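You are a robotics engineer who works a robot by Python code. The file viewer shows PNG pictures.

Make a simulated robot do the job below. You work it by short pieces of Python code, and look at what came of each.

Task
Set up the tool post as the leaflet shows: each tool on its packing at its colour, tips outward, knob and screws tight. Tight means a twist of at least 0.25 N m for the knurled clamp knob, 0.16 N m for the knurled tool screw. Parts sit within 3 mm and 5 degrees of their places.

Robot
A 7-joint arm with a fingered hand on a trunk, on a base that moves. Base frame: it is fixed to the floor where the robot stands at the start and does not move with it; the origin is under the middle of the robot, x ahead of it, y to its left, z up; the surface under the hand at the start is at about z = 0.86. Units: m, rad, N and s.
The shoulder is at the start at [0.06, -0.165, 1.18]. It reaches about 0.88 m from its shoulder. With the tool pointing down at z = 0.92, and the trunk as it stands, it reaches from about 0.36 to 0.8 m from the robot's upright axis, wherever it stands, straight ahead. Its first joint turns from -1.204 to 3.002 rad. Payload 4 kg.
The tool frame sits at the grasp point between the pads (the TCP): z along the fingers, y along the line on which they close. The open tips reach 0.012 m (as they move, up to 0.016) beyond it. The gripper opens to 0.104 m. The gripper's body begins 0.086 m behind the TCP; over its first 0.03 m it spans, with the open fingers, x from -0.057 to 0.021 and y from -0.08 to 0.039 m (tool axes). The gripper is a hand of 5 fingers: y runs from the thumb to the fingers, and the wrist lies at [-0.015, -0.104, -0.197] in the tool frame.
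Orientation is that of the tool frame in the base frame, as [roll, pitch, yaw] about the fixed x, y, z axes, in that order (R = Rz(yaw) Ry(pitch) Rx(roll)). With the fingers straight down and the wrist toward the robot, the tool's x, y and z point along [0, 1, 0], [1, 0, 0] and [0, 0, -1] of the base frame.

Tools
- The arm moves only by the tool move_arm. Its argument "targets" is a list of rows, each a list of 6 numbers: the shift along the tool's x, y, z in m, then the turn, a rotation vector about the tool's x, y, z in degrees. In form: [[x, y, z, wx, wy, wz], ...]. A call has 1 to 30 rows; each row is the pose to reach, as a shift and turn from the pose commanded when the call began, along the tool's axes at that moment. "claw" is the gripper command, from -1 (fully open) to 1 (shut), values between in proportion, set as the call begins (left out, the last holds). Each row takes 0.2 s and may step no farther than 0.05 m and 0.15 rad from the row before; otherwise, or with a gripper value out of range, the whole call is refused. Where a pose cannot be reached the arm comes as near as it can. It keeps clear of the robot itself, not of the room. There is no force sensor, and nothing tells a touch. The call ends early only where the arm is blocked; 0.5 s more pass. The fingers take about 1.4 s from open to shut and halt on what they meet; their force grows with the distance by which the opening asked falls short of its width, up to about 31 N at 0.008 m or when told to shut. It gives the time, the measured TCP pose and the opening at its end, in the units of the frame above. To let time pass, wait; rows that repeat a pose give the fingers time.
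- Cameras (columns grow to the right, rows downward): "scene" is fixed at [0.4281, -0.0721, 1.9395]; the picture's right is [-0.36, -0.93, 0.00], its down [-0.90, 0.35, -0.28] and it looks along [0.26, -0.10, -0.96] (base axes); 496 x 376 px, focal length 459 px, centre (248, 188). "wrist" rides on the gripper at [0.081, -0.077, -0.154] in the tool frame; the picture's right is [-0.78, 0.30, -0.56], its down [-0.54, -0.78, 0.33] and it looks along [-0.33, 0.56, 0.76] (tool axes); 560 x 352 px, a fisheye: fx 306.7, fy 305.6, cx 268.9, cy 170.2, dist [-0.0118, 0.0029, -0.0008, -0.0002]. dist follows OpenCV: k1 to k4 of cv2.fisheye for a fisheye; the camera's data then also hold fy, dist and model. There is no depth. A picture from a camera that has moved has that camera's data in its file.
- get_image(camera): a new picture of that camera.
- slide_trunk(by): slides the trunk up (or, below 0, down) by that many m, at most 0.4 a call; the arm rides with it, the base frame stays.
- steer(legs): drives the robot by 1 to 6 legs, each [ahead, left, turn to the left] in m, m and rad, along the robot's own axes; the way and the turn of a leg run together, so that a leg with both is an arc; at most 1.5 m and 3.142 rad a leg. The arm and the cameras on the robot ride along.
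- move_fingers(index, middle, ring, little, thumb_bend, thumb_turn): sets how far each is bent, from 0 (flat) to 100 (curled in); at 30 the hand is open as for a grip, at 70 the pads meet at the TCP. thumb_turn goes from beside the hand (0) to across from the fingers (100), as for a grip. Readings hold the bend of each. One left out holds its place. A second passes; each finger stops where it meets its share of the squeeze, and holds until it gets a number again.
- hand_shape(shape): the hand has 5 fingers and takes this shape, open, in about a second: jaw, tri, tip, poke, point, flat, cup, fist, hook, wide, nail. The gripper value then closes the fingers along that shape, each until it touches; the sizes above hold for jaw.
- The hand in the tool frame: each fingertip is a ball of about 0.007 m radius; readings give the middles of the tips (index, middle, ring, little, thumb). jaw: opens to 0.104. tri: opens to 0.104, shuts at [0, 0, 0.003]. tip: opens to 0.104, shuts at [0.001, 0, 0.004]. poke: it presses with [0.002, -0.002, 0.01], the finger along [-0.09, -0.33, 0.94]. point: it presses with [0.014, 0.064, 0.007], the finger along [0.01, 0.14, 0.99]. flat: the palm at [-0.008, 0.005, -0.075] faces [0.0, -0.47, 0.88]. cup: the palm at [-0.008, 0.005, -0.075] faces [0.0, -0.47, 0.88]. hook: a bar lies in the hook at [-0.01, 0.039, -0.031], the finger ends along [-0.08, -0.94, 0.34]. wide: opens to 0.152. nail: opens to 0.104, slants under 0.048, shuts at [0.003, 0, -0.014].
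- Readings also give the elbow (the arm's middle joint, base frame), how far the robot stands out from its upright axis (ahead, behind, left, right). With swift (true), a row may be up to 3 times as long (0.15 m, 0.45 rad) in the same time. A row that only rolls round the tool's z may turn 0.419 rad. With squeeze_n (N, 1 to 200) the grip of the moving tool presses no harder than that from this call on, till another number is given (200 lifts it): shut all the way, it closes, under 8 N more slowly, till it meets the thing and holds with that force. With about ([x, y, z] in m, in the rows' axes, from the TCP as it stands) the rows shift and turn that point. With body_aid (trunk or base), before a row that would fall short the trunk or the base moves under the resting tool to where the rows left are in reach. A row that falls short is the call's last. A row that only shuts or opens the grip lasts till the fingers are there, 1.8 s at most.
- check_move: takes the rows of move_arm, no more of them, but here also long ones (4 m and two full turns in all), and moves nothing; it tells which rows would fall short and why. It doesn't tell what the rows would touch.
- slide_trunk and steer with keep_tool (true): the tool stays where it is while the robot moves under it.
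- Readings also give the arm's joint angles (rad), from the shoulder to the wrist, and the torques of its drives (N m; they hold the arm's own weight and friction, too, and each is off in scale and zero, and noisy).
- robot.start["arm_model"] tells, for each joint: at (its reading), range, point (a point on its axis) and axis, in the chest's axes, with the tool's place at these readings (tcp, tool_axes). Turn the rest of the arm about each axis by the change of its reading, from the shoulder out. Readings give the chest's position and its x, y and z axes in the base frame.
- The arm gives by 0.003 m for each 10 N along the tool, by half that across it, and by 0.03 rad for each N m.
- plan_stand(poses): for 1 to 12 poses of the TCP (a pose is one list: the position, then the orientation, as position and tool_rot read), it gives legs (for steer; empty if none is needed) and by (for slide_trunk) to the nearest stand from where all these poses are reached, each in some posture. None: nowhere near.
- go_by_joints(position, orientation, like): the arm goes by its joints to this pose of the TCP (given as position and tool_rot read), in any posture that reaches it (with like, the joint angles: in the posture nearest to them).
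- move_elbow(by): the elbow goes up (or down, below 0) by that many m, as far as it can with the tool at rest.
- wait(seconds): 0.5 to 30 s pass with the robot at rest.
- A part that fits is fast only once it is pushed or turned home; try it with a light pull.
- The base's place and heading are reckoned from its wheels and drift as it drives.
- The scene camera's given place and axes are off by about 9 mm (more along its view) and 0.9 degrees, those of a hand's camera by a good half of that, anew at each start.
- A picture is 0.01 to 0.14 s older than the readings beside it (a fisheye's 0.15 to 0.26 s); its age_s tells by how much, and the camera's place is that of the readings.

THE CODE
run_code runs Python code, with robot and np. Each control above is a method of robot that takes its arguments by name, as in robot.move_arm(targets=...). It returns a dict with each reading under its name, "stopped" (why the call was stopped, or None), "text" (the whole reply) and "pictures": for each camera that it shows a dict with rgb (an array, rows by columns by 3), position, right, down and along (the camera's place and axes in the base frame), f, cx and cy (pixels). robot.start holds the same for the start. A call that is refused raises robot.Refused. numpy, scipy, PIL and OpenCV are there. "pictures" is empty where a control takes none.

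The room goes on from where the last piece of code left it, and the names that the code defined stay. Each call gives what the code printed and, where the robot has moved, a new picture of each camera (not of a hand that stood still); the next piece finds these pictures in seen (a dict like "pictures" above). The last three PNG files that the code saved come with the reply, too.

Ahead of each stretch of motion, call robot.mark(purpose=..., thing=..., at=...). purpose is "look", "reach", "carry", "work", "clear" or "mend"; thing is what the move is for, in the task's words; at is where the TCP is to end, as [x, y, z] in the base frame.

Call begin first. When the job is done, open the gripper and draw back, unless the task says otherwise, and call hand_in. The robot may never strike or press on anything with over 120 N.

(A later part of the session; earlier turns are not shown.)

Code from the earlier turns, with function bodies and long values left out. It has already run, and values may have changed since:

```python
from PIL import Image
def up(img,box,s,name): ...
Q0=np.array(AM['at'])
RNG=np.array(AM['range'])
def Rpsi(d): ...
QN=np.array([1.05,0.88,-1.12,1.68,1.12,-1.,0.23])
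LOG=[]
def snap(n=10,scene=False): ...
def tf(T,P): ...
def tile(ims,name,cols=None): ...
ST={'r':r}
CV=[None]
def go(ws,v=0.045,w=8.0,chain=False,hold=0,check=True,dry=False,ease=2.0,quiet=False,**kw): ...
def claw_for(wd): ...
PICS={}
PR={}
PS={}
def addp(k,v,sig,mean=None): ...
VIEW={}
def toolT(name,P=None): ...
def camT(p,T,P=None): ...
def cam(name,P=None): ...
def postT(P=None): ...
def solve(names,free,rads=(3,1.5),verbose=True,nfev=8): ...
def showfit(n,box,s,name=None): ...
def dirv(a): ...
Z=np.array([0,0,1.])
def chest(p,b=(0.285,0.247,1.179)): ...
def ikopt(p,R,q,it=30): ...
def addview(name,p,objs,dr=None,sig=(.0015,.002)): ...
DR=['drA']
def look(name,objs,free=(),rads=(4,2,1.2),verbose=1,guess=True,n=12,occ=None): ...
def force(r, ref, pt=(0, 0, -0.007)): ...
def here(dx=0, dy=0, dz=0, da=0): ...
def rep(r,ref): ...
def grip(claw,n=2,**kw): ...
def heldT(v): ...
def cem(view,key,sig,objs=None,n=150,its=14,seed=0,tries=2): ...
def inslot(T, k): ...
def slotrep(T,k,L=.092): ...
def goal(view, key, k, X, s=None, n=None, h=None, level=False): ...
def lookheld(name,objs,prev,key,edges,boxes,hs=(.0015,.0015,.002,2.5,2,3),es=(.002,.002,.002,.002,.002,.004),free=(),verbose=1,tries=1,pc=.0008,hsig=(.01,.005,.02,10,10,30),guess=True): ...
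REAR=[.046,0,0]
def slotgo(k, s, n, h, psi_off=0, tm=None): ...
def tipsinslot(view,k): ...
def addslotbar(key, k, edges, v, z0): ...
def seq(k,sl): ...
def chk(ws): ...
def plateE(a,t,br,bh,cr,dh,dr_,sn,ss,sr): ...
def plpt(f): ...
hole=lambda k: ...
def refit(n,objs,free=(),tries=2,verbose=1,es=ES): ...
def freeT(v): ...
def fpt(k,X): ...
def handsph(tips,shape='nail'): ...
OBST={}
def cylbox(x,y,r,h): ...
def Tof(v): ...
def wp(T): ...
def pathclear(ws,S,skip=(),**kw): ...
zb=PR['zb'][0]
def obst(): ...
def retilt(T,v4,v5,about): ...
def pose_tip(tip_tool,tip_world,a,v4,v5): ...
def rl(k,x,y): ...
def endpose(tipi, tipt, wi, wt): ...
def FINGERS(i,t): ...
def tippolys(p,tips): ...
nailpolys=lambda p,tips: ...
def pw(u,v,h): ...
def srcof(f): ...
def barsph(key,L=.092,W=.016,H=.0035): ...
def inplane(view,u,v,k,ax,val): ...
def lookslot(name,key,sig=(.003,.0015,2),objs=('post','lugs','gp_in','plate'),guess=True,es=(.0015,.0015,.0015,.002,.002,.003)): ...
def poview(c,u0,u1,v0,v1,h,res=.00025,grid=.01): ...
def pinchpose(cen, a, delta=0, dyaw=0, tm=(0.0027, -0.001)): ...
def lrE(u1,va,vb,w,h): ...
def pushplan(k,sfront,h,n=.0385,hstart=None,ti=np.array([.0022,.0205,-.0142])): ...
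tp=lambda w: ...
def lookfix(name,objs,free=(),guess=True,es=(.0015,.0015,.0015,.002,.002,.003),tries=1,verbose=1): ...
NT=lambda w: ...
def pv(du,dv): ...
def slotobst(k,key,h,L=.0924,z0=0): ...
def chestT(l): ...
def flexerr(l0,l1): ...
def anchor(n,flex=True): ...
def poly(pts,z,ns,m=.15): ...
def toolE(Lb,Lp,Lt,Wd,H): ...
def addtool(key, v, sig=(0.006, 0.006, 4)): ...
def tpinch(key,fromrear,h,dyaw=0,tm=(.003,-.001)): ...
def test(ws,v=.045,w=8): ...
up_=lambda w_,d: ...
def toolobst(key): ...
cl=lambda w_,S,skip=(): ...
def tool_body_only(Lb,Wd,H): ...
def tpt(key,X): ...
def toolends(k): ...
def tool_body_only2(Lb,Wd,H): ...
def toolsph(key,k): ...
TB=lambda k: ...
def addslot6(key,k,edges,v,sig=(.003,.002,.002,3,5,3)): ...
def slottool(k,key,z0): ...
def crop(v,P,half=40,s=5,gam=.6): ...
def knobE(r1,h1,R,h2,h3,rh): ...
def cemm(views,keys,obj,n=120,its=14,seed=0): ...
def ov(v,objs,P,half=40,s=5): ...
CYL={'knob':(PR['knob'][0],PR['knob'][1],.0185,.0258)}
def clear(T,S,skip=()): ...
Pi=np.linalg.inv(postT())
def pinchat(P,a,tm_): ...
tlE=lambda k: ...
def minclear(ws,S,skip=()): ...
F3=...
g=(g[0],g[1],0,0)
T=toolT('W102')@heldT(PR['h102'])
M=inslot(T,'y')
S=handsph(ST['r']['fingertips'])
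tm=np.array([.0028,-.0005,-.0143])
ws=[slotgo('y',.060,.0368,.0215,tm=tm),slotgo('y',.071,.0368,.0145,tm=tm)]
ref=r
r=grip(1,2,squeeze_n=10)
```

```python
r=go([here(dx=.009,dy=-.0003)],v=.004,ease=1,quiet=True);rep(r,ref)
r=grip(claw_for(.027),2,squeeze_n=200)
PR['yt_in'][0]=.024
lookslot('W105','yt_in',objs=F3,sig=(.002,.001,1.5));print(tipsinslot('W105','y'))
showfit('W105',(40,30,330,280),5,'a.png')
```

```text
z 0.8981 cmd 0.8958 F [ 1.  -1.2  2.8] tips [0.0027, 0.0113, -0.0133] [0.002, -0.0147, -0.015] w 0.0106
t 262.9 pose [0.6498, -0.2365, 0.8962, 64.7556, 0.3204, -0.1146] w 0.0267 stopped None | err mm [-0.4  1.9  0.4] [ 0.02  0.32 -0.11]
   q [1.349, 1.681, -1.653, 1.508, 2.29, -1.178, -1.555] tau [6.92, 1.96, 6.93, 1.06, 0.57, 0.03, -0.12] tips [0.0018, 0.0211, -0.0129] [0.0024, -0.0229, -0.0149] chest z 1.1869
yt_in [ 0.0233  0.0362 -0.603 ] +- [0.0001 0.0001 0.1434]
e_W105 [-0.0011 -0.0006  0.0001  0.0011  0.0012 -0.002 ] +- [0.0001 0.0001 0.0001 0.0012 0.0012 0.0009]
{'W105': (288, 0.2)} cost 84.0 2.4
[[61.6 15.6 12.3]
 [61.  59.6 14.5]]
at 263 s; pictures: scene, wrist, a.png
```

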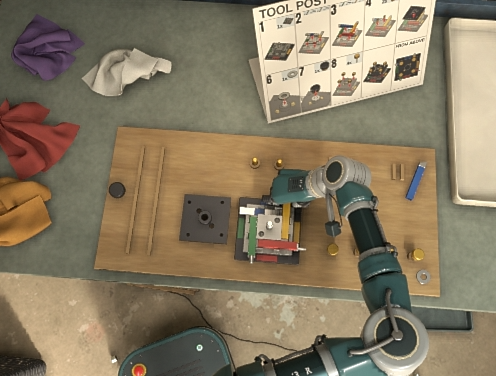

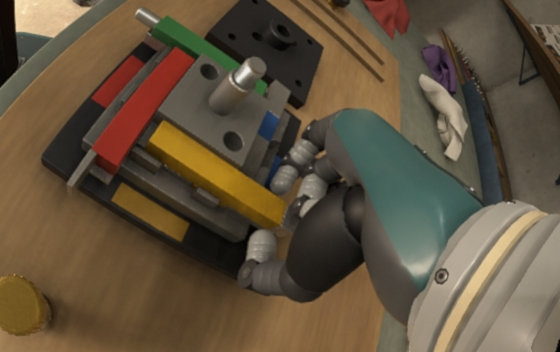

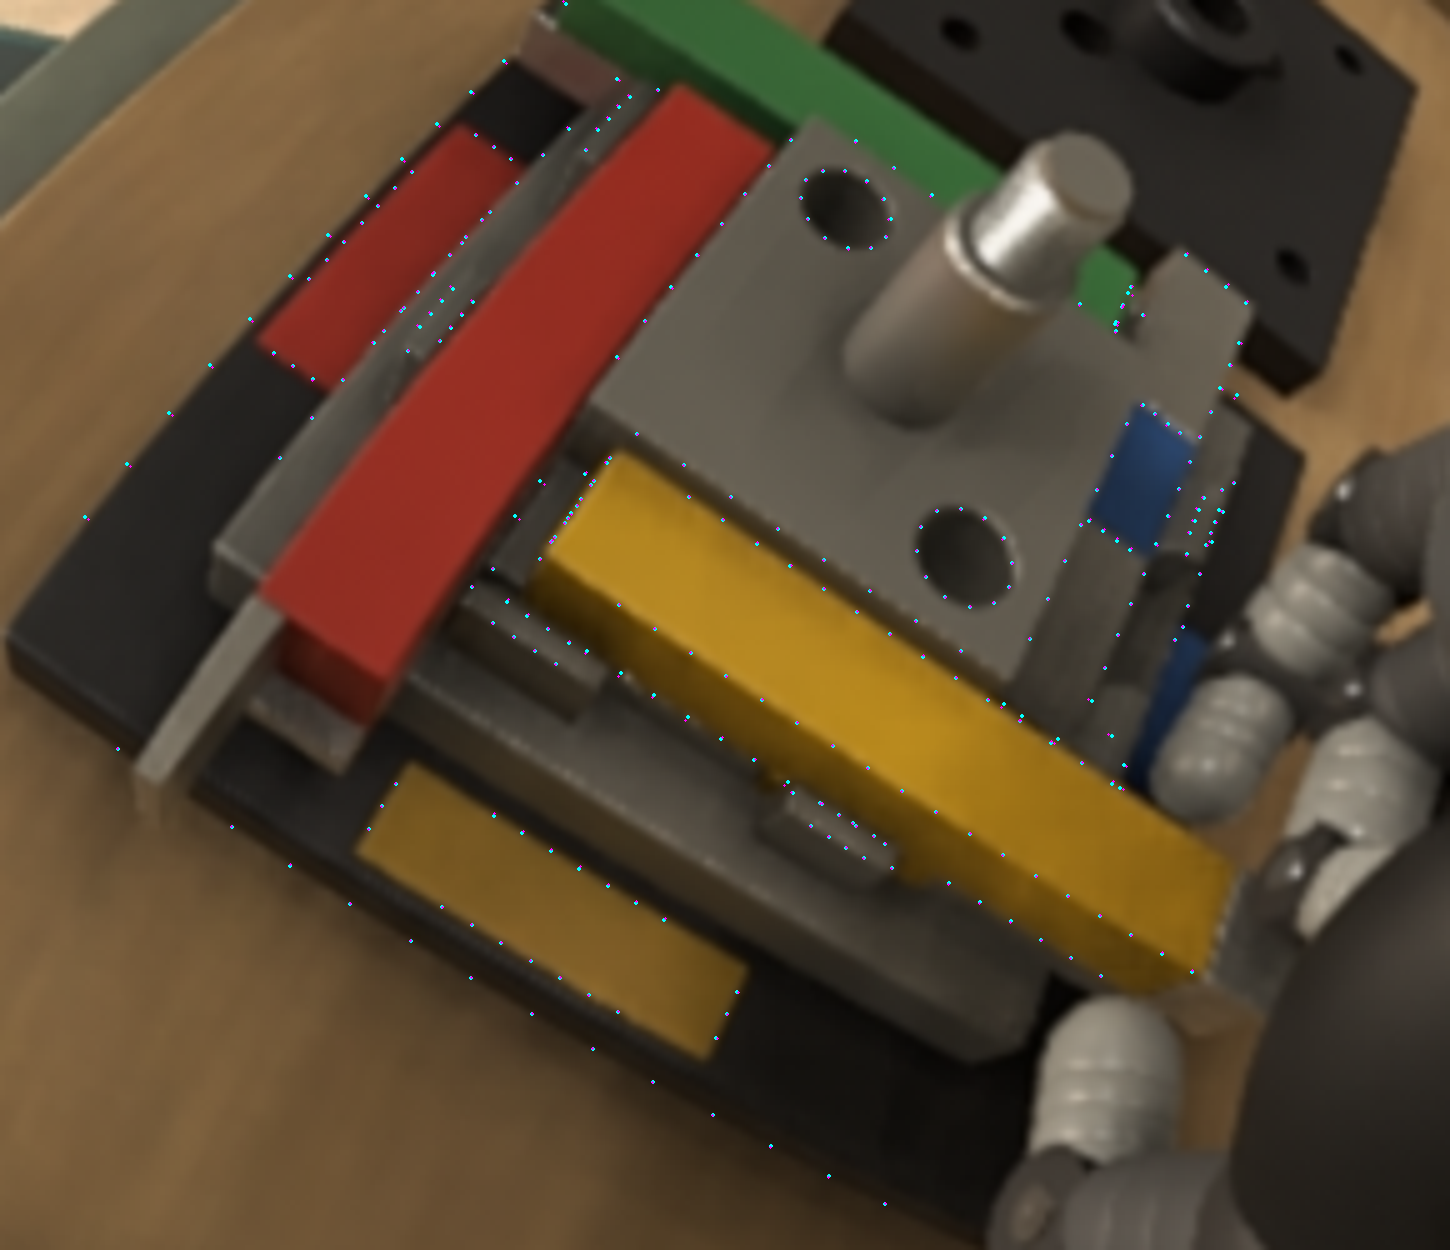

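```python
OBST['yt']=slottool('y','yt_in',.0052)
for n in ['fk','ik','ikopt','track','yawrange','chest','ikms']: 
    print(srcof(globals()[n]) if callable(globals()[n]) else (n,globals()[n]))
print(RNG,Q0,QN,ST['r']['joint angles'],ST['r']['trunk travel left (down, up)'])
```

```text
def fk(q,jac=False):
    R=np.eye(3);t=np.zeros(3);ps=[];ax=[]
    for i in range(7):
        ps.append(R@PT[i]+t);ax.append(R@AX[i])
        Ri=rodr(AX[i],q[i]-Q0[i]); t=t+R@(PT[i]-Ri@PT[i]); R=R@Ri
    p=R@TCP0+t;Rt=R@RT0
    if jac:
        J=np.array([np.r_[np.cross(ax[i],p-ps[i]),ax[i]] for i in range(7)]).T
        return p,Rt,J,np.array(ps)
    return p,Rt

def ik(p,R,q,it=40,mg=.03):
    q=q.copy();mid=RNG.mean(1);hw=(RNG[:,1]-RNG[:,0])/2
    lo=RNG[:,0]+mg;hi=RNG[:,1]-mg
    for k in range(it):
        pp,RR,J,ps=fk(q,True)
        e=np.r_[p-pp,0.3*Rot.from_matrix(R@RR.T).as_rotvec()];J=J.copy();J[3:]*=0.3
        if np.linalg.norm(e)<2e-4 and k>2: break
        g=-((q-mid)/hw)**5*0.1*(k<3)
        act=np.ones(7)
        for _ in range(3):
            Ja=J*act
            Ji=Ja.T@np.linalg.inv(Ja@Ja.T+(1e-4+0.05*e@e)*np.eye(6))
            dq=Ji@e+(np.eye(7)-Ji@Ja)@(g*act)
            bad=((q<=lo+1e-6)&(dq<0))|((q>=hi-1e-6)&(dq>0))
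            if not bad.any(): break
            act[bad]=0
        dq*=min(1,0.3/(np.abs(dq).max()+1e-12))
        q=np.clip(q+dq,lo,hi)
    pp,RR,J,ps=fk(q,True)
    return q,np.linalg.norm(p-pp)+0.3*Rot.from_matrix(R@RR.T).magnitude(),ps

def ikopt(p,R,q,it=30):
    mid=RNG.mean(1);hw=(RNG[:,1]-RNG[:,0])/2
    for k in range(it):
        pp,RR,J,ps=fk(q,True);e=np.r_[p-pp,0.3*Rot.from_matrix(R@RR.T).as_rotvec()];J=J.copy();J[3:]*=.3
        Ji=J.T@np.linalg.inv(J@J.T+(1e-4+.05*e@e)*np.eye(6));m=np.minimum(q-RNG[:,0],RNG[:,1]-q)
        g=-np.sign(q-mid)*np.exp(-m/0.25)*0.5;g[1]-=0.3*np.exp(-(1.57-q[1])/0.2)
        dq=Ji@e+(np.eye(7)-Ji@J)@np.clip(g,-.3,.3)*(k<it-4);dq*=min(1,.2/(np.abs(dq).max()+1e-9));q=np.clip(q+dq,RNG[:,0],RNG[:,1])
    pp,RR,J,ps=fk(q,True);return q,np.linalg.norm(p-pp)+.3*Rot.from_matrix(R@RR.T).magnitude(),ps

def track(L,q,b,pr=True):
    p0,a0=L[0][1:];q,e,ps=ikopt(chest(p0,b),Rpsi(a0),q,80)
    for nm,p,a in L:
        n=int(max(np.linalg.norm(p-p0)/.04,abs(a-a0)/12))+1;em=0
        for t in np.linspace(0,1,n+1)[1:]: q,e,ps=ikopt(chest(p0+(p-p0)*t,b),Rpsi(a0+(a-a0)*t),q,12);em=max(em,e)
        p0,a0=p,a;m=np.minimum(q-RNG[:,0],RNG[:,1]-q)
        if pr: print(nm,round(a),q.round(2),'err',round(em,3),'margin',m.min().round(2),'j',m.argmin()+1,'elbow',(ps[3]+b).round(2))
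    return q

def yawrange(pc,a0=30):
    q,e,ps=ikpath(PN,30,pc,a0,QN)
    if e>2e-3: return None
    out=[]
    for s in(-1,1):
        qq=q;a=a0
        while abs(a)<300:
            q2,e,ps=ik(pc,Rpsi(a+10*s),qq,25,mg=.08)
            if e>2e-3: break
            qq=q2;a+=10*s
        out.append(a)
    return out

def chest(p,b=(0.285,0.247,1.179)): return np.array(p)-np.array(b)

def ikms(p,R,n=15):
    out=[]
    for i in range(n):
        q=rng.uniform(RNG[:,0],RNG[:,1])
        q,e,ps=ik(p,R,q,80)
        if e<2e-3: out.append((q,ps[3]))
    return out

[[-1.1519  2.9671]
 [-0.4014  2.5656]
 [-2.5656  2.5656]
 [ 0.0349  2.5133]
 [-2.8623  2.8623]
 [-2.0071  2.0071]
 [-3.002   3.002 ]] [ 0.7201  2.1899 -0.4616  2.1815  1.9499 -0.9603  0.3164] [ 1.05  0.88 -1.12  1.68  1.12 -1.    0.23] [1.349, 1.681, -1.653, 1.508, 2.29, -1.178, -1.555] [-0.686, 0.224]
at 263 s; pictures: none, as the robot has not moved
```

```python
def yr(P,b,q,a0=40,step=8):
    q,e,ps=ikopt(chest(P,b),Rpsi(a0),q,80)
    if e>2e-3: return None
    out=[]
    for s_ in(-1,1):
        qq=q;a=a0
        while abs(a)<260:
            q2,e,ps=ikopt(chest(P,b),Rpsi(a+step*s_),qq,12)
            if e>2e-3 or np.abs(q2-qq).max()>.45: break
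            qq=q2;a+=step*s_
        out.append(a)
    return out
qn=np.array(ST['r']['joint angles'])
PTS=dict(knob=pw(0,0,95),sr=pw(-36.6,-42.3,85),sy=pw(42.3,-36.6,85),sb=pw(36.6,42.3,85),sg=pw(-42.3,36.6,85))
PICK=dict(bt=(np.array([.605,-.569,.867]),44),knobpick=(np.array([.823,.125,.89]),40),washer=(np.array([.383,-.47,.863]),20),s4=(np.array([.433,-.468,.91]),20),bslot=(pw(37,60,30),155),pin1=(np.array([.778,-.208,.895]),40))
for d,ub in((0,.149),(.12,.149),(.18,.149),(.25,.149),(.25,.10),(.32,.149),(.32,.10)):
    b=np.r_[np.array([.285,.247])+d*dirv(PR['post'][2]-90)[:2]+(ub-.149)*dirv(PR['post'][2])[:2],1.183]
    print(d,ub,b.round(3),{k:yr(P,b,qn) for k,P in PTS.items()})
    o={}
    for k,(P,a) in PICK.items():
        q,e,ps=ikopt(chest(P,b),Rpsi(a),qn,100);o[k]=(round(e,3),round(float(np.minimum(q-RNG[:,0],RNG[:,1]-q).min()),2))
    print('    ',o)
```

```text
0 0.149 [0.285 0.247 1.183] {'knob': [-104, 144], 'sr': [-136, 160], 'sy': [-112, 144], 'sb': [-96, 200], 'sg': [-16, 168]}
     {'bt': (np.float64(0.125), 0.15), 'knobpick': (np.float64(0.0), 0.63), 'washer': (np.float64(0.0), 0.49), 's4': (np.float64(0.0), 0.54), 'bslot': (np.float64(0.0), 0.23), 'pin1': (np.float64(0.0), 0.82)}
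0.12 0.149 [0.234 0.138 1.183] {'knob': [-112, 216], 'sr': [0, 216], 'sy': [-128, 200], 'sb': [-112, 216], 'sg': [16, 232]}
     {'bt': (np.float64(0.03), 0.22), 'knobpick': (np.float64(0.0), 0.85), 'washer': (np.float64(0.0), 0.32), 's4': (np.float64(0.0), 0.38), 'bslot': (np.float64(0.0), 0.32), 'pin1': (np.float64(0.0), 0.96)}
0.18 0.149 [0.208 0.084 1.183] {'knob': [-104, 224], 'sr': [8, 232], 'sy': [-120, 208], 'sb': [-112, 216], 'sg': [24, 240]}
     {'bt': (np.float64(0.0), 0.48), 'knobpick': (np.float64(0.0), 0.88), 'washer': (np.float64(0.0), 0.3), 's4': (np.float64(0.0), 0.36), 'bslot': (np.float64(0.0), 0.35), 'pin1': (np.float64(0.0), 0.95)}
0.25 0.149 [0.178 0.021 1.183] {'knob': [-96, 232], 'sr': [16, 240], 'sy': [-112, 216], 'sb': [-112, 224], 'sg': [-88, 240]}
     {'bt': (np.float64(0.0), 0.65), 'knobpick': (np.float64(0.0), 0.67), 'washer': (np.float64(0.0), 0.32), 's4': (np.float64(0.0), 0.37), 'bslot': (np.float64(0.0), 0.37), 'pin1': (np.float64(0.0), 0.97)}
0.25 0.1 [0.134 0.042 1.183] {'knob': [-112, 216], 'sr': [-104, 224], 'sy': [-128, 200], 'sb': [-120, 208], 'sg': [-96, 232]}
     {'bt': (np.float64(0.0), 0.5), 'knobpick': (np.float64(0.0), 0.62), 'washer': (np.float64(0.0), 0.44), 's4': (np.float64(0.0), 0.5), 'bslot': (np.float64(0.0), 0.28), 'pin1': (np.float64(0.0), 1.1)}
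0.32 0.149 [ 0.148 -0.042  1.183] {'knob': [-96, 232], 'sr': [-88, 240], 'sy': [-112, 224], 'sb': [-112, 224], 'sg': [-88, 240]}
     {'bt': (np.float64(0.0), 0.72), 'knobpick': (np.float64(0.0), 0.43), 'washer': (np.float64(0.0), 0.36), 's4': (np.float64(0.0), 0.36), 'bslot': (np.float64(0.0), 0.36), 'pin1': (np.float64(0.0), 1.03)}
0.32 0.1 [ 0.104 -0.021  1.183] {'knob': [-112, 216], 'sr': [-104, 232], 'sy': [-128, 208], 'sb': [-128, 208], 'sg': [-104, 232]}
     {'bt': (np.float64(0.0), 0.7), 'knobpick': (np.float64(0.0), 0.34), 'washer': (np.float64(0.0), 0.48), 's4': (np.float64(0.0), 0.5), 'bslot': (np.float64(0.0), 0.26), 'pin1': (np.float64(0.0), 1.11)}
at 263 s; pictures: none, as the robot has not moved
```

```python
anchor('W105')
ws=[here(dx=-.003,dz=.03),(np.r_[pw(110,-60,0)[:2],zb+.105],48)]
pathclear(ws,handsph(ST['r']['fingertips']))
robot.mark(purpose='reach',thing='blue tool',at=[.605,-.569,.867])
r=go(ws,v=[.02,.035])
r=robot.steer(legs=[[-.151,-.204,0]]);ST['r']=r;LOG.append({k:v for k,v in r.items() if k!='pictures'})
print(r['text'])
addp('drB',[0,0,0],[.01,.01,.015]);DR[0]='drB'
look('W106',[],guess=False)
S9=snap(20,True);addview('S9',S9,[])
up(PICS['W106']['rgb'],(0,0,560,352),3,'a.png')
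```

```text
{'post': (np.float64(4.5), 0.0, 0), 'yt': (np.float64(6.2), 0.0, 0), 'yp': (np.float64(9.0), 0.0, 0), 'bp': (np.float64(11.0), 0.0, 0)}
t 264.6 pose [0.6814, -0.2792, 0.9749, 48.0832, -0.2058, -0.2292] w 0.0267 stopped None | err mm [ 0.3 -0.4  0.4] [ 0.08 -0.21 -0.23]
   q [1.412, 1.691, -1.475, 1.422, 2.203, -1.25, -1.237] tau [6.34, 1.55, 7.05, 1.61, 0.52, 0.48, -0.16] tips [0.0018, 0.0211, -0.0129] [0.0024, -0.0229, -0.0149] chest z 1.1869
t: 267.1
position: [0.5208, -0.484, 0.9742]
tool_rot: [3.138, 0.001, 2.403]
width: 0.0267
shape: nail
bend: [71.0, 93.0, 95.0, 96.0, 50.0, 100.0]
fingertips: [[0.0018, 0.0211, -0.0129], [-0.0075, -0.0045, -0.0468], [-0.0247, -0.008, -0.055], [-0.0356, -0.0075, -0.0616], [0.0024, -0.0229, -0.0149]]
joint angles: [1.412, 1.691, -1.475, 1.421, 2.204, -1.25, -1.239]
joint torques: [6.49, 1.11, 7.4, 1.7, 0.52, 0.38, -0.09]
elbow: [0.1592, -0.4553, 1.1935]
trunk travel left (down, up): [-0.683, 0.227]
robot x, y, heading: [0.1279, 0.0505, -0.019]
stands out: [0.463, 0.24, 0.24, 0.677]
chest position: [0.1305, 0.0437, 1.1875]
chest axes: [[0.9999, -0.016, -0.0009], [0.016, 0.9999, 0.0048], [0.0009, -0.0048, 1.0]]
at 267 s; pictures: scene, wrist, a.png
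```

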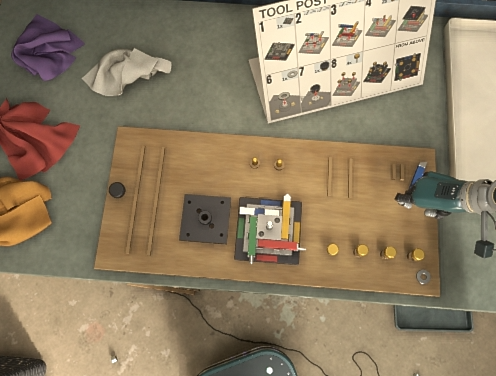

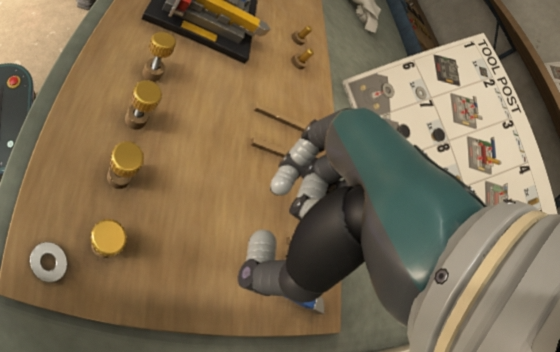

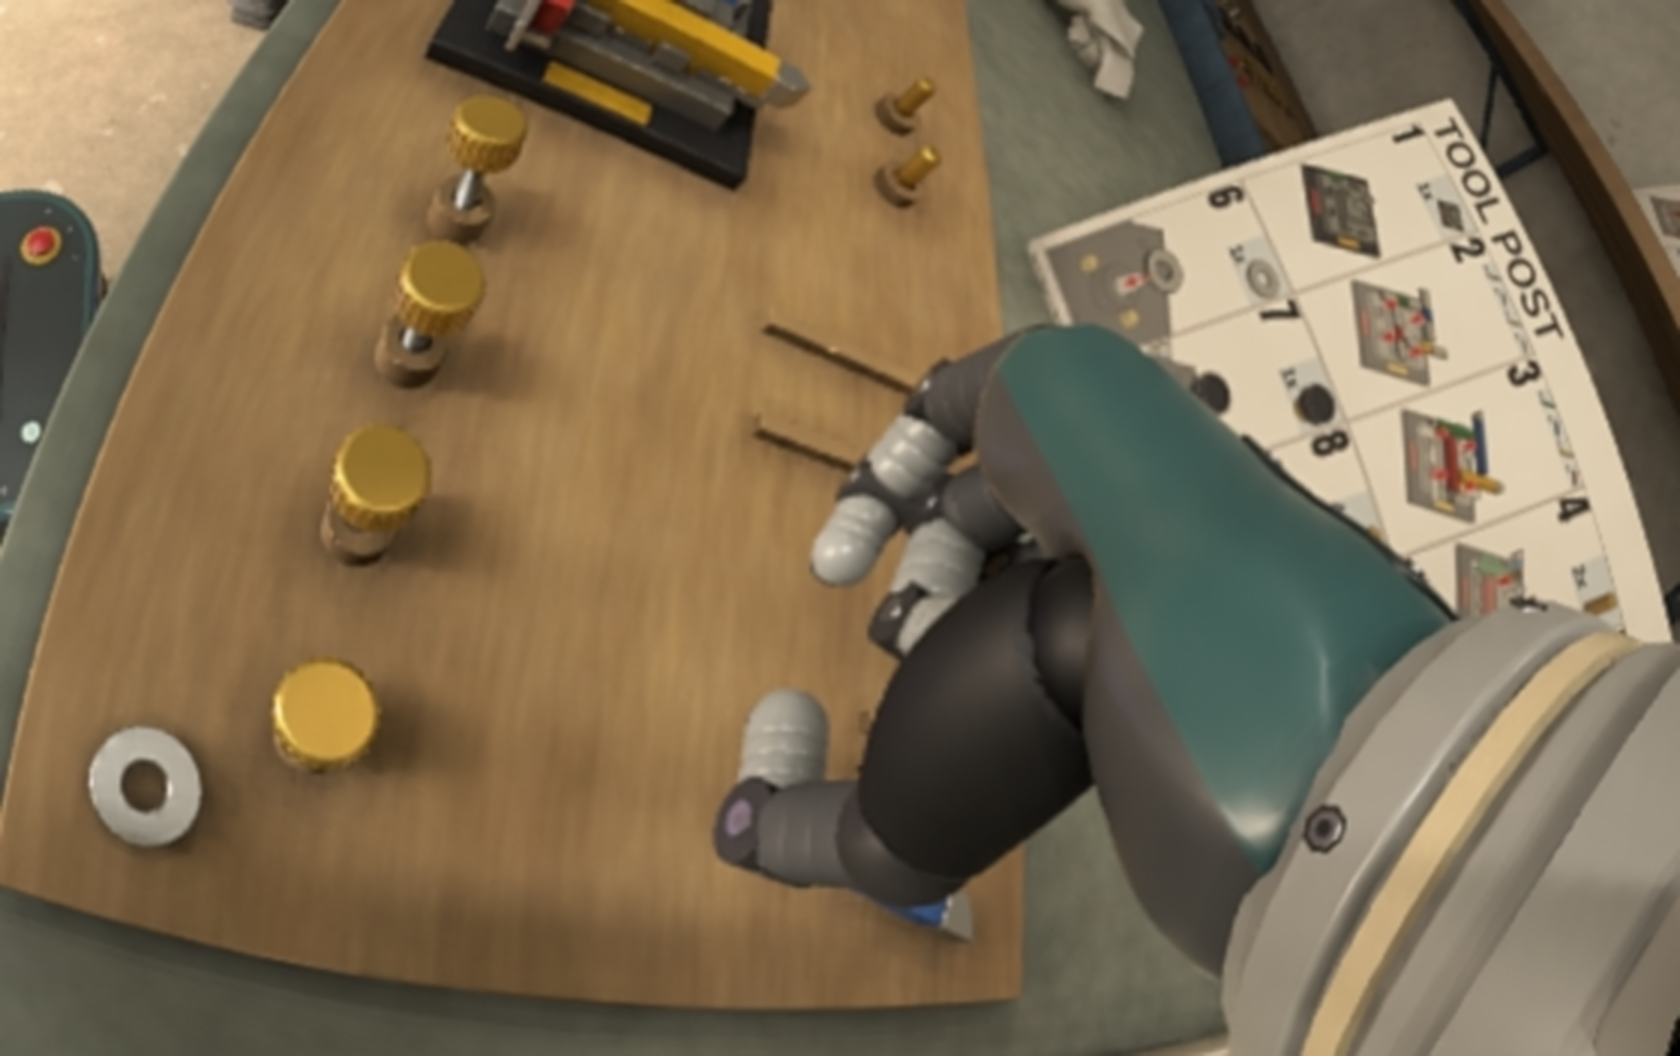

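```python
objs=['post','yt_in','rt_in','railA','railB']
print(cem('W106','drB',(.005,.005,.008),objs,n=120,its=14,tries=3))
VIEW['W106']['objs']=objs;PS['e_W106']=(np.zeros(6),np.array([.0005,.0005,.0015,.002,.002,.0005]));solve(['W106'],['drB'],(2,1.5,1.2))
a_=showfit('W106',(110,0,330,170),4)
b_=poview(cam('S7'),.08,.25,-.42,-.25,.008,res=.00022)
tile([a_,b_],'a.png')
print(tf(Pi,np.r_[PR['bt'][:2],zb]))
```

```text
(np.float64(122.64364660720517), array([-0.0019, -0.0017,  0.0035]))
drB [-0.0009 -0.0008  0.0024] +- [0.0016 0.0014 0.0027]
e_W106 [-0.     -0.     -0.0008 -0.0004 -0.0015 -0.    ] +- [0.0005 0.0005 0.0007 0.0017 0.0018 0.0005]
{'W106': (136, 0.25)} cost 54.7 0.9
[ 0.1472 -0.3491  0.    ]
at 267 s; pictures: a.png
```

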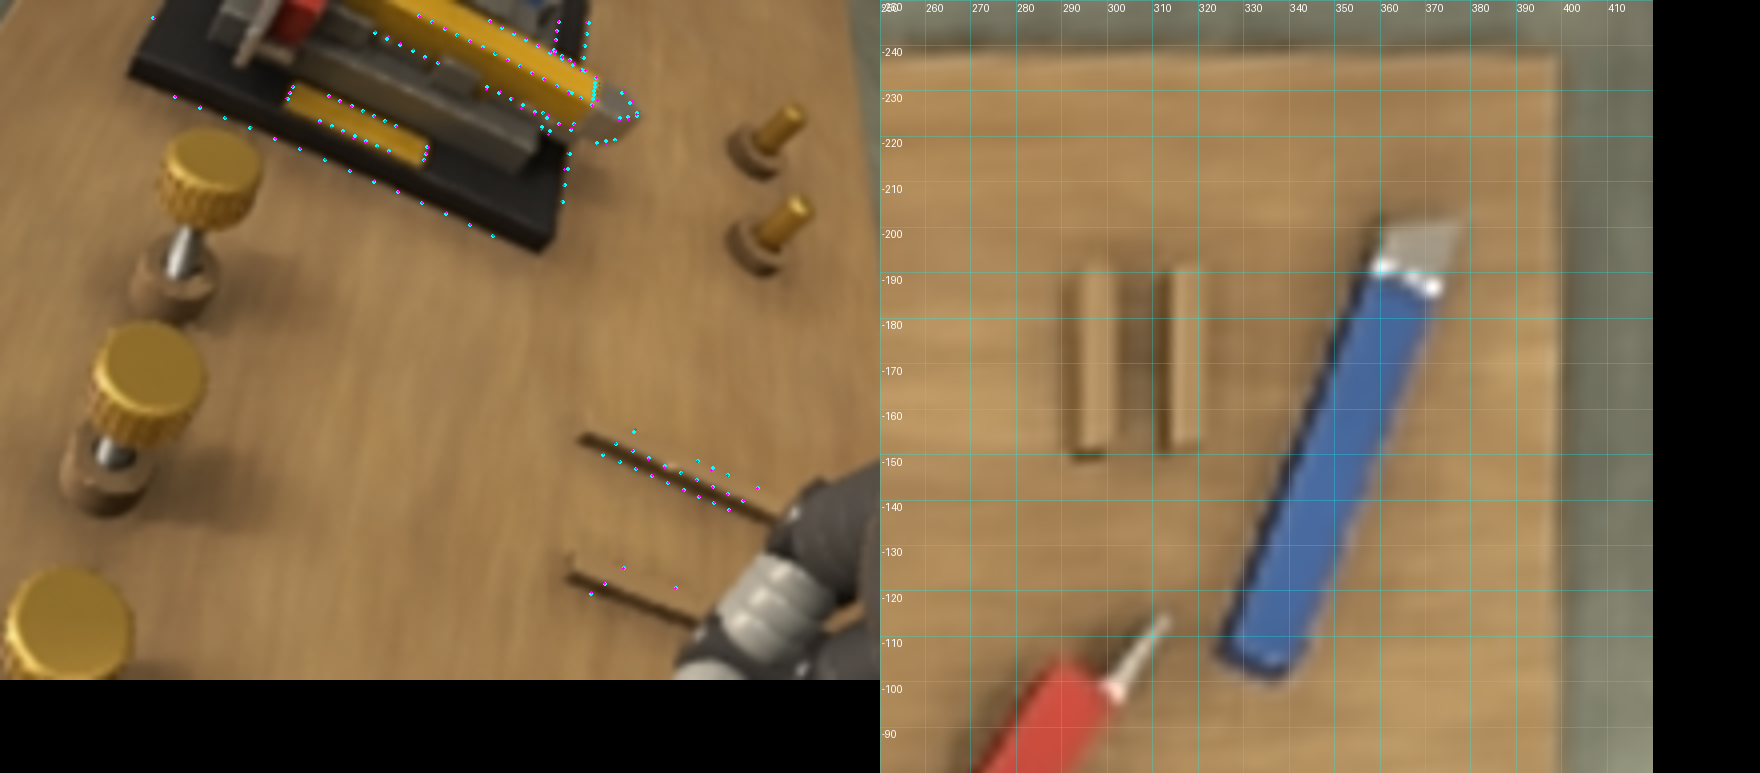

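```python
import inspect
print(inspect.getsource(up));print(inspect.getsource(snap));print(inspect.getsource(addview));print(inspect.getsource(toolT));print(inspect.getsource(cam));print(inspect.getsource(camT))
print(list(OBST.keys()));print(CYL);print({k:np.round(v,4) for k,v in PR.items() if not k.startswith('h_')})
Image.fromarray(seen['wrist']['rgb']).resize((1680,1056),Image.BICUBIC).save('w.png')
Image.fromarray(seen['scene']['rgb']).resize((1488,1128),Image.BICUBIC).save('s.png')
```

```text
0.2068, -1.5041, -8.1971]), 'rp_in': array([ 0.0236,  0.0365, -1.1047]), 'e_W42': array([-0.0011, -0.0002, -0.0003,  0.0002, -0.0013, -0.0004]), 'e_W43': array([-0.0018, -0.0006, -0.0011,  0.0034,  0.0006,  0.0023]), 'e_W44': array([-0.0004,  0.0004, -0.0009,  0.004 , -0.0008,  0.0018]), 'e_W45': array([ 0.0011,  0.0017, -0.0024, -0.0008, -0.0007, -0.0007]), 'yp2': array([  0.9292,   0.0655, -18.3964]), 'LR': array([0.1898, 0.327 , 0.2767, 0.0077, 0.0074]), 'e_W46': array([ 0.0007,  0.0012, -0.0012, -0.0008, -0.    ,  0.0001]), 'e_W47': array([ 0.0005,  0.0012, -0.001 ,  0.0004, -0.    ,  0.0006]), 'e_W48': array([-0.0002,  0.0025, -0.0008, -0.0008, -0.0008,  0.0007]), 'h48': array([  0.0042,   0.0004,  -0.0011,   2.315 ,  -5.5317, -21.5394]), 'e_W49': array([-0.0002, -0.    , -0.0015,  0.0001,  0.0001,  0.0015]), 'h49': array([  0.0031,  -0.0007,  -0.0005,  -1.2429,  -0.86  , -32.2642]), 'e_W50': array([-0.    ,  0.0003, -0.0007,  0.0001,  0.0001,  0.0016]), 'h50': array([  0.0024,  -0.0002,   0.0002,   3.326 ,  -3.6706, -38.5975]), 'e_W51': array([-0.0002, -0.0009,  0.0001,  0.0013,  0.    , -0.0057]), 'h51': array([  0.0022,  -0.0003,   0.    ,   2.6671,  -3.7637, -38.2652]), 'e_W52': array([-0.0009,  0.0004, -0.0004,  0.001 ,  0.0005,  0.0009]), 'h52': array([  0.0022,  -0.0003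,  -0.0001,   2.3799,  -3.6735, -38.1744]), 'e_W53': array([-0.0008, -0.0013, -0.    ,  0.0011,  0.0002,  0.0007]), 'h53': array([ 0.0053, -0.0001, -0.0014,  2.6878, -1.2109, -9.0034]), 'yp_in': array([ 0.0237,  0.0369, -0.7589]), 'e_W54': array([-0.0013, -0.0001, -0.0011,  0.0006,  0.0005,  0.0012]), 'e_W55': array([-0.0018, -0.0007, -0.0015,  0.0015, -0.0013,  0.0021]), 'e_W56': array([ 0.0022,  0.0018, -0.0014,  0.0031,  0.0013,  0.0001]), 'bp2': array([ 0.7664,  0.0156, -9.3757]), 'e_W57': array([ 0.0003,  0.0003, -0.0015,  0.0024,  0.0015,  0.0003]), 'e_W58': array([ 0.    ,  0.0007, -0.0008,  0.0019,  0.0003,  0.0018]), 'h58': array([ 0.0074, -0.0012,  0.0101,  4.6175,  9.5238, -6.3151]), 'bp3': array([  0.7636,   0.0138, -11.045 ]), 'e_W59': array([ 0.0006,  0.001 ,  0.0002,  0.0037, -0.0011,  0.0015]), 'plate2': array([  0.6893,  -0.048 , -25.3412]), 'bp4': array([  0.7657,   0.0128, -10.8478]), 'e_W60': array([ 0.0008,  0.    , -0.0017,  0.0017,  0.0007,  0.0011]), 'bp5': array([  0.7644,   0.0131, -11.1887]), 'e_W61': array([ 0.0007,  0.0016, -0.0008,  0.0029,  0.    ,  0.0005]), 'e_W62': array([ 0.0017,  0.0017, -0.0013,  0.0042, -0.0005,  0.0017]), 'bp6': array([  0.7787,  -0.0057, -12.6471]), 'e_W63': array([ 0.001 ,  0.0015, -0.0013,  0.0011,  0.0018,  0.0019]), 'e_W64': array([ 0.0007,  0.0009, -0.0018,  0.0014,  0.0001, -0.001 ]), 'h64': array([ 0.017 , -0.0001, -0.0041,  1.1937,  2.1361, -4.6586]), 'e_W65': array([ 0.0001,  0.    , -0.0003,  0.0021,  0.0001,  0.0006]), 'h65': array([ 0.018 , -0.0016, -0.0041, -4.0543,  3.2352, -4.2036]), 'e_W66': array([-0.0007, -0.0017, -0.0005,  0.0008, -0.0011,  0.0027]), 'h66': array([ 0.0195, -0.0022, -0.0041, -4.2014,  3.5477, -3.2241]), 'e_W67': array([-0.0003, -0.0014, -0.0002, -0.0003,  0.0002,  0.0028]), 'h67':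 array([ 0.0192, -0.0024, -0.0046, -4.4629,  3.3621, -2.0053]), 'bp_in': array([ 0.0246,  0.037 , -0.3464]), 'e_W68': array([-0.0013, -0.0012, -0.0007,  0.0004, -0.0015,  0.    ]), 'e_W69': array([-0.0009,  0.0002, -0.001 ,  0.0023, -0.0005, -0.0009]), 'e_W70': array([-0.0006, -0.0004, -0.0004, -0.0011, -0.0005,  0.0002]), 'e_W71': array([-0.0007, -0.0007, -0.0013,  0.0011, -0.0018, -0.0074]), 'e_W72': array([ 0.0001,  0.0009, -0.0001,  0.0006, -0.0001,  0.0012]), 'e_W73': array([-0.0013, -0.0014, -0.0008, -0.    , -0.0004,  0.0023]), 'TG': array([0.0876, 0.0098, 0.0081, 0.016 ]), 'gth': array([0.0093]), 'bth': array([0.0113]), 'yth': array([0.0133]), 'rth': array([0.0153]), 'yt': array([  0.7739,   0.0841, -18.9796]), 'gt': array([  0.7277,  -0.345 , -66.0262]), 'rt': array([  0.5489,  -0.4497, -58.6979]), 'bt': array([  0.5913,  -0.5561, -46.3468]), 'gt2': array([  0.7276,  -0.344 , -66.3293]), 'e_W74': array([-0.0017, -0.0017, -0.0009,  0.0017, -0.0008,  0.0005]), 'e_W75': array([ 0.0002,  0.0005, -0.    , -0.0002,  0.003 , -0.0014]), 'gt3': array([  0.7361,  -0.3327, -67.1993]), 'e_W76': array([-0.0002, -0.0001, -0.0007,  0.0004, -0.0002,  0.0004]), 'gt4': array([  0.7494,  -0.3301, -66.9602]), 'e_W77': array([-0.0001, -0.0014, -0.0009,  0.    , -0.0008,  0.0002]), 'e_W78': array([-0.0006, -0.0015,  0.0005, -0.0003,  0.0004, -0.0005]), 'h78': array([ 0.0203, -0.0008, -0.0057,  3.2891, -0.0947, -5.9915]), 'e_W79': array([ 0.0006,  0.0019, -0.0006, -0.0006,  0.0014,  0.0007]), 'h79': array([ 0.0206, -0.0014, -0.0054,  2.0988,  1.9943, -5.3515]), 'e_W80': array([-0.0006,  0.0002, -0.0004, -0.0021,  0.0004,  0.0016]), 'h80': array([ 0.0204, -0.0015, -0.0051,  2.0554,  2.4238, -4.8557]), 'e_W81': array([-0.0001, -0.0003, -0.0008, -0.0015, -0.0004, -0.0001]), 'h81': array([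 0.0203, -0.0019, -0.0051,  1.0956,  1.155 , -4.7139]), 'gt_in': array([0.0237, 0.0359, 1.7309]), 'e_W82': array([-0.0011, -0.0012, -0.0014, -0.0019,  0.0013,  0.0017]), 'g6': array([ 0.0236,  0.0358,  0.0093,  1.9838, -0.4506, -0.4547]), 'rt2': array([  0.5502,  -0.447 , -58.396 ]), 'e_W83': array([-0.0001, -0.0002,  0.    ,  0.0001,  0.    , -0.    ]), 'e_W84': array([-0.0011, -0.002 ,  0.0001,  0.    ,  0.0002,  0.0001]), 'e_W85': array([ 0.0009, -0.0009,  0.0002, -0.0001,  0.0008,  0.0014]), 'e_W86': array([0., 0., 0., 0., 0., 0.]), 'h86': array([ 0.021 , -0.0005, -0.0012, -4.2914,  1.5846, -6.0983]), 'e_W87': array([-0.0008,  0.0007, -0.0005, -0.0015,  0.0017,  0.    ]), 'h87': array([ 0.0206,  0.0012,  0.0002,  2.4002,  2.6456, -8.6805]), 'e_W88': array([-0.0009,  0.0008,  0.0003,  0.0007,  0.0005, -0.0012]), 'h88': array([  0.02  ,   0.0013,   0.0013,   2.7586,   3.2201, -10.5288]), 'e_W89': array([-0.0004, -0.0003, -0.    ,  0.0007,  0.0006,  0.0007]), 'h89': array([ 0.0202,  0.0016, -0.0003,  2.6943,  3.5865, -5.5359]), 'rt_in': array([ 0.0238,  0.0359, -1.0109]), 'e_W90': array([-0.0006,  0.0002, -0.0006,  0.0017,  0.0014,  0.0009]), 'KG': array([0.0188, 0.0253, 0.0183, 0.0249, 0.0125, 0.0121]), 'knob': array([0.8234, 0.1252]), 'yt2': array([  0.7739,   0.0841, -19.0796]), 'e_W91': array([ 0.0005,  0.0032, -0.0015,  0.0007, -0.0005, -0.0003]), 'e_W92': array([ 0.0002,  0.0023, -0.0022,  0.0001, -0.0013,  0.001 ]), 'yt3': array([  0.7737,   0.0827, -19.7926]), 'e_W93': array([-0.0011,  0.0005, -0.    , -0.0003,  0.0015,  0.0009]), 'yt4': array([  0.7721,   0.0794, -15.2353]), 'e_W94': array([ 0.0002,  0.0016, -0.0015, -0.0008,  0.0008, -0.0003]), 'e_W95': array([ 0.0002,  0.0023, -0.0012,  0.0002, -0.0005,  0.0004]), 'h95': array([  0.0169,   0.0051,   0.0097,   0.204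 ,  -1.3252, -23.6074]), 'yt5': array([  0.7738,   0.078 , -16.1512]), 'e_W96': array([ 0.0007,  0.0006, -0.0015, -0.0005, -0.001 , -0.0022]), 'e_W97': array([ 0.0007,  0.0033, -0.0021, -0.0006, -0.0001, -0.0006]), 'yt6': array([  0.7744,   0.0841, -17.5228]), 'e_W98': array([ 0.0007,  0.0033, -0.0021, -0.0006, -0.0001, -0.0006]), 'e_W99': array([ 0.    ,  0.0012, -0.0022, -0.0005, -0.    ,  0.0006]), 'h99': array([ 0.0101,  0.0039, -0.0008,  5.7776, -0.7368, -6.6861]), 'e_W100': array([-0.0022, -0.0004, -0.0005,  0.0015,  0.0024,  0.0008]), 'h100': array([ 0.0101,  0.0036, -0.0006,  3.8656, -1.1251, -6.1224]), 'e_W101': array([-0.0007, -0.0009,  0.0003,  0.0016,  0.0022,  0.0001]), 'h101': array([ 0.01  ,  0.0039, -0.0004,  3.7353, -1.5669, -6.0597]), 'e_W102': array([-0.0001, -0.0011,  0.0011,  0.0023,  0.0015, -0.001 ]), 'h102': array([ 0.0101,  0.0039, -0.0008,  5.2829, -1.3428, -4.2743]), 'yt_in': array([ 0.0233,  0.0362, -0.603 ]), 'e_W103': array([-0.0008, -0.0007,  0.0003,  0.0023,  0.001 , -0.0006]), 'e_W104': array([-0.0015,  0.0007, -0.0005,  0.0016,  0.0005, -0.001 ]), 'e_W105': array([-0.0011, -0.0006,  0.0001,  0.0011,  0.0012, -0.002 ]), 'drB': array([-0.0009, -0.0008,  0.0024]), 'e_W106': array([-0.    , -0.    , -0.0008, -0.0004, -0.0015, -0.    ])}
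at 267 s; pictures: w.png, s.png
```

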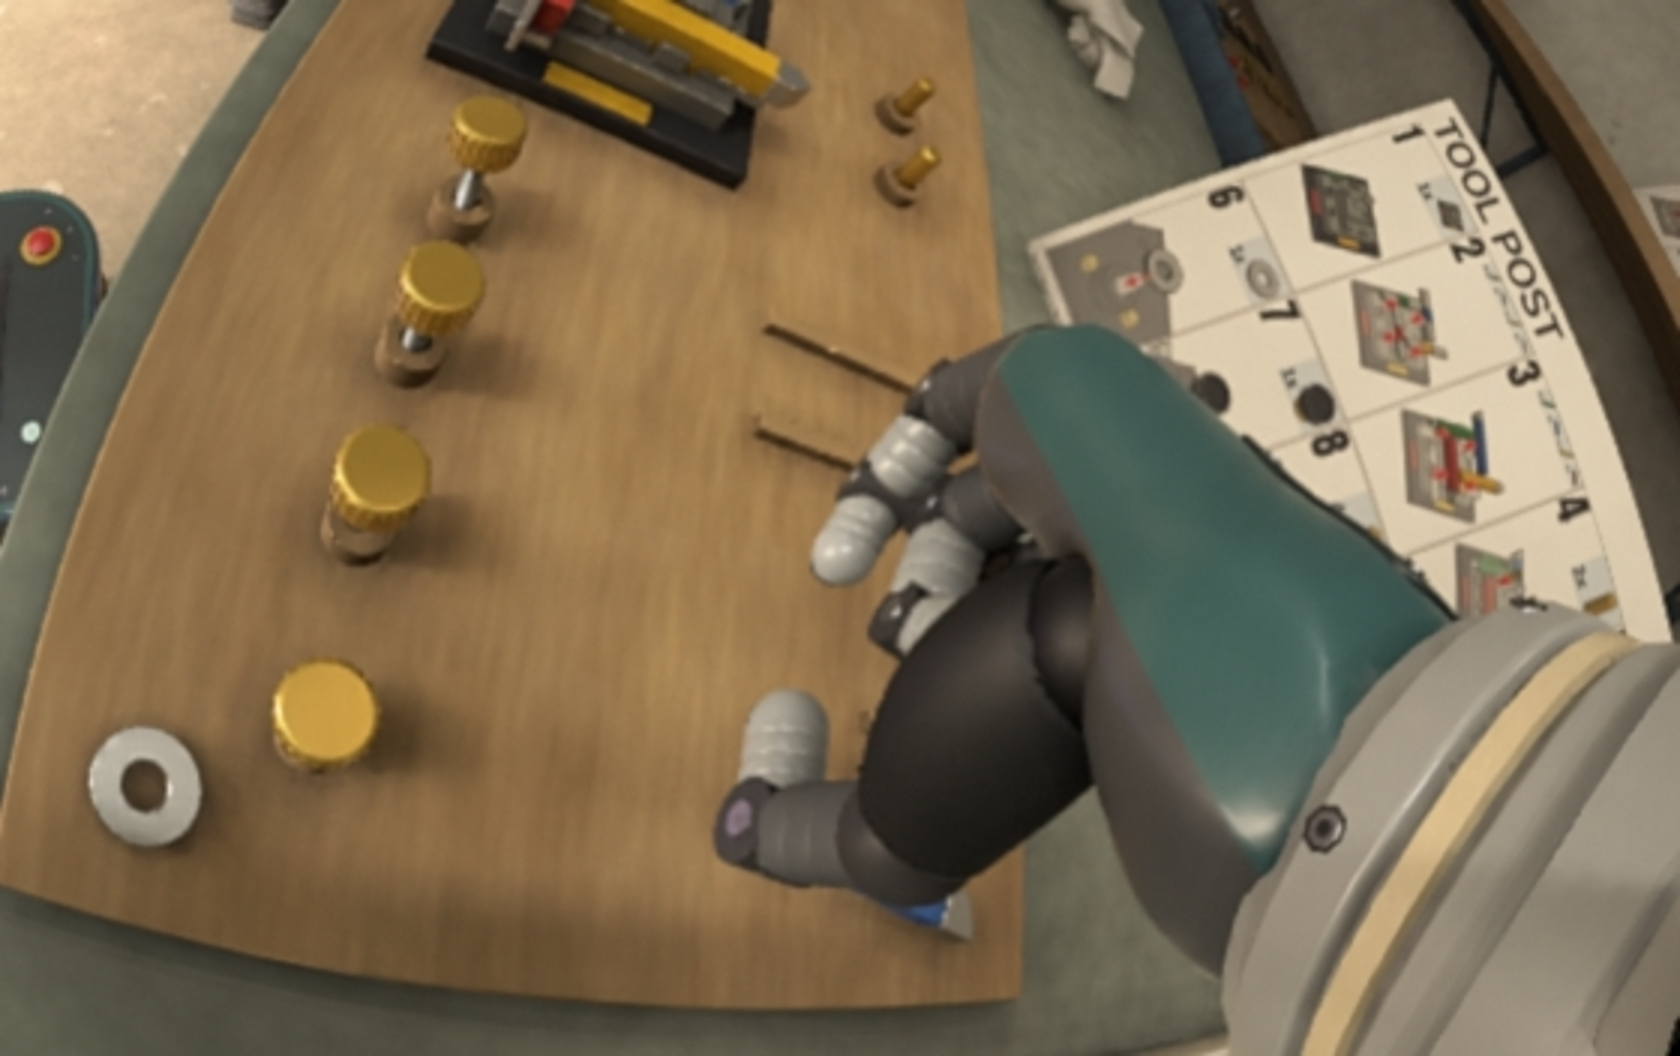

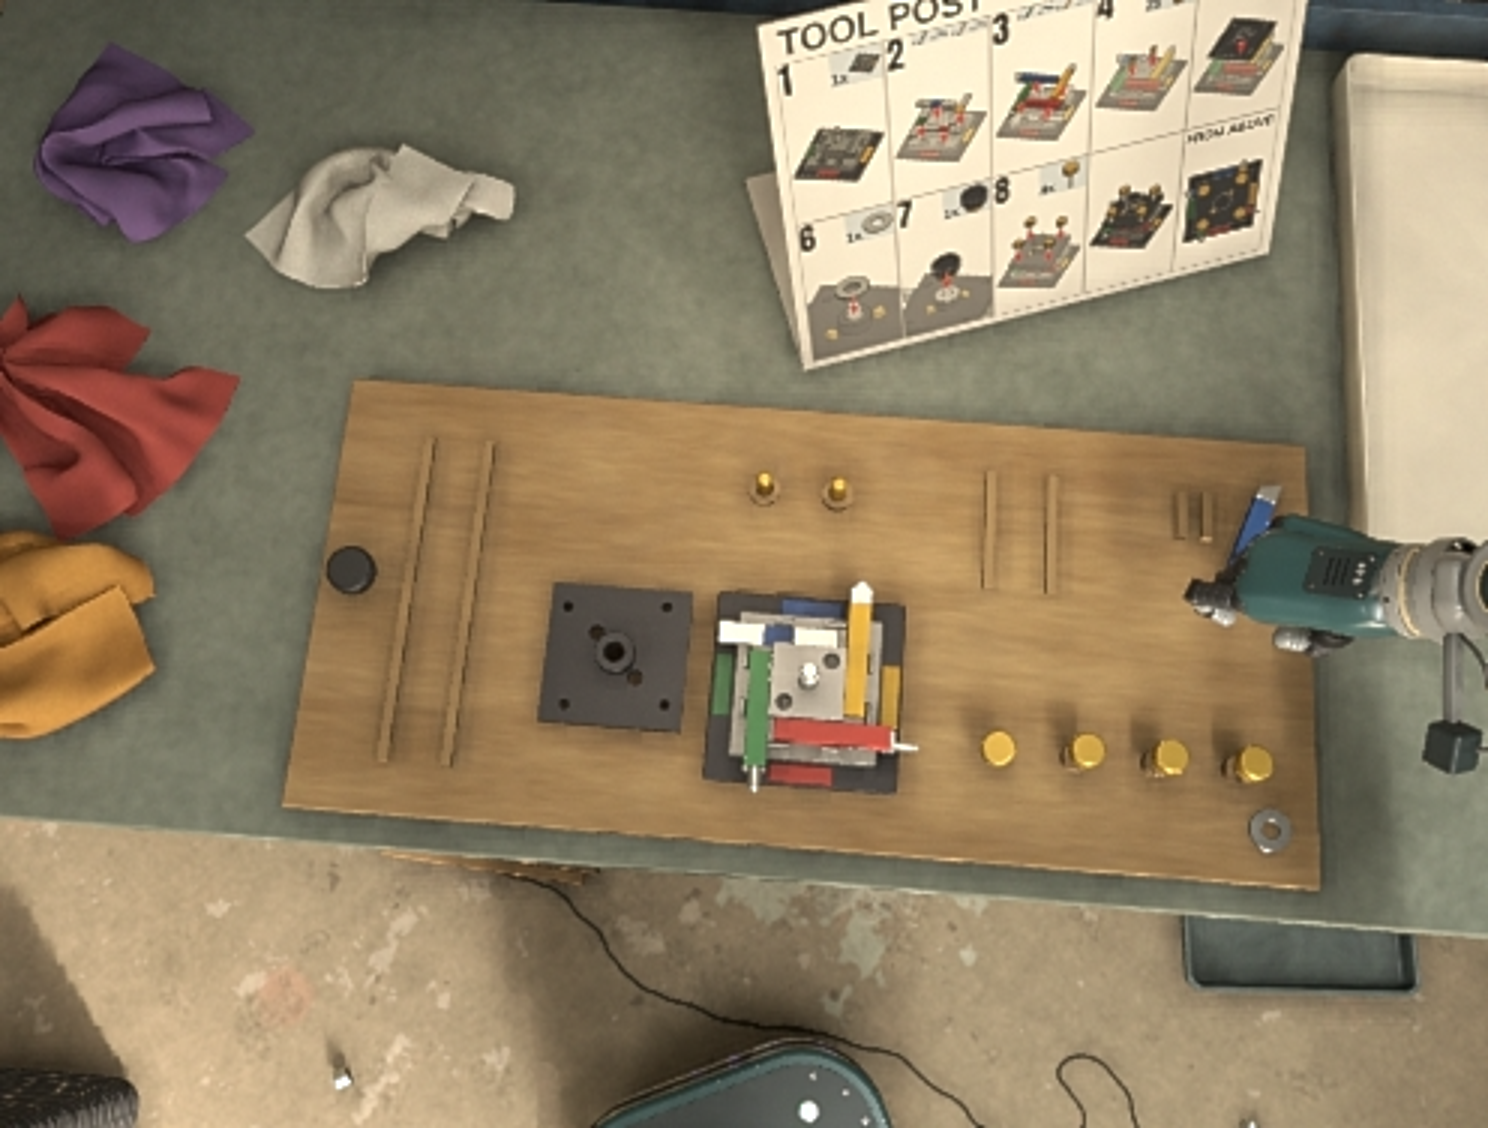

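```python
anchor('W106',flex=False);print(CV[0].round(4))
OBST['tiny']=(postT(),[(.151,.192,-.3218,-.3142,0,.0074),(.151,.192,-.3018,-.2942,0,.0074)])
g=tpinch('bt',.066,.0085);print(g)
for w_ in(.027,.024,.016): cl(g,handsph(NT(w_)),('bt',))
hv=up_(g,.024);pathclear([hv],handsph(NT(.027)))
robot.mark(purpose='reach',thing='blue tool',at=[float(x) for x in g[0]])
r=go([hv],v=.03,claw=claw_for(.026),squeeze_n=200)
look('W107',[],guess=False)
addtool('bt2',PR['bt'].copy());print(cem('W107','bt2',(.003,.003,2)))
VIEW['W107']['objs']=['bt2'];PS['bt2']=(PR['bt2'].copy(),PS['bt2'][1]);solve(['W107'],['bt2'],(2,1.5,1.2))
ov('W107',['bt2'],np.r_[PR['bt2'][:2],zb+.01],half=120,s=5).save('a.png')
```

```text
[ 0.5207 -0.4848  0.9735 47.8232 -0.2155 -0.1636]
(array([ 0.6079, -0.5721,  0.8635]), np.float64(43.65321522536406))
[(-0.7, 'tiny', 4), (0.6, 'board', 15), (108.4, 'railB', 9)]
[(-0.1, 'tiny', 4), (0.6, 'board', 15), (109.8, 'railB', 9)]
[(0.6, 'board', 15), (2.3, 'tiny', 4), (113.5, 'railB', 9)]
{'bt': (np.float64(16.7), 0.97, 15), 'tiny': (np.float64(21.6), 0.97, 1), 'board': (np.float64(24.6), 0.97, 15), 's4': (np.float64(86.7), 0.0, 15)}
t 269.7 pose [0.6106, -0.5713, 0.8897, 43.4992, -0.1485, -0.0] w 0.0257 stopped None | err mm [2.7 0.8 2.2] [-0.15 -0.15 -0.  ]
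   q [1.281, 1.201, -1.506, 0.525, 2.354, -1.349, -1.607] tau [13.4, 2.96, 4.51, -0.05, 0.61, 0.01, -0.12] tips [0.0015, 0.0195, -0.0129] [0.0024, -0.0206, -0.0147] chest z 1.1883
(np.float64(37.836220068270755), array([  0.5903,  -0.5515, -46.2034]))
bt2 [  0.5898  -0.5517 -46.1191] +- [0.0015 0.0015 0.2083]
e_W107 [ 0.      0.     -0.0012 -0.     -0.0001  0.    ] +- [0.0015 0.0015 0.0009 0.002  0.002  0.002 ]
{'W107': (49, 0.1)} cost 4.9 0.7
at 270 s; pictures: scene, wrist, a.png
```

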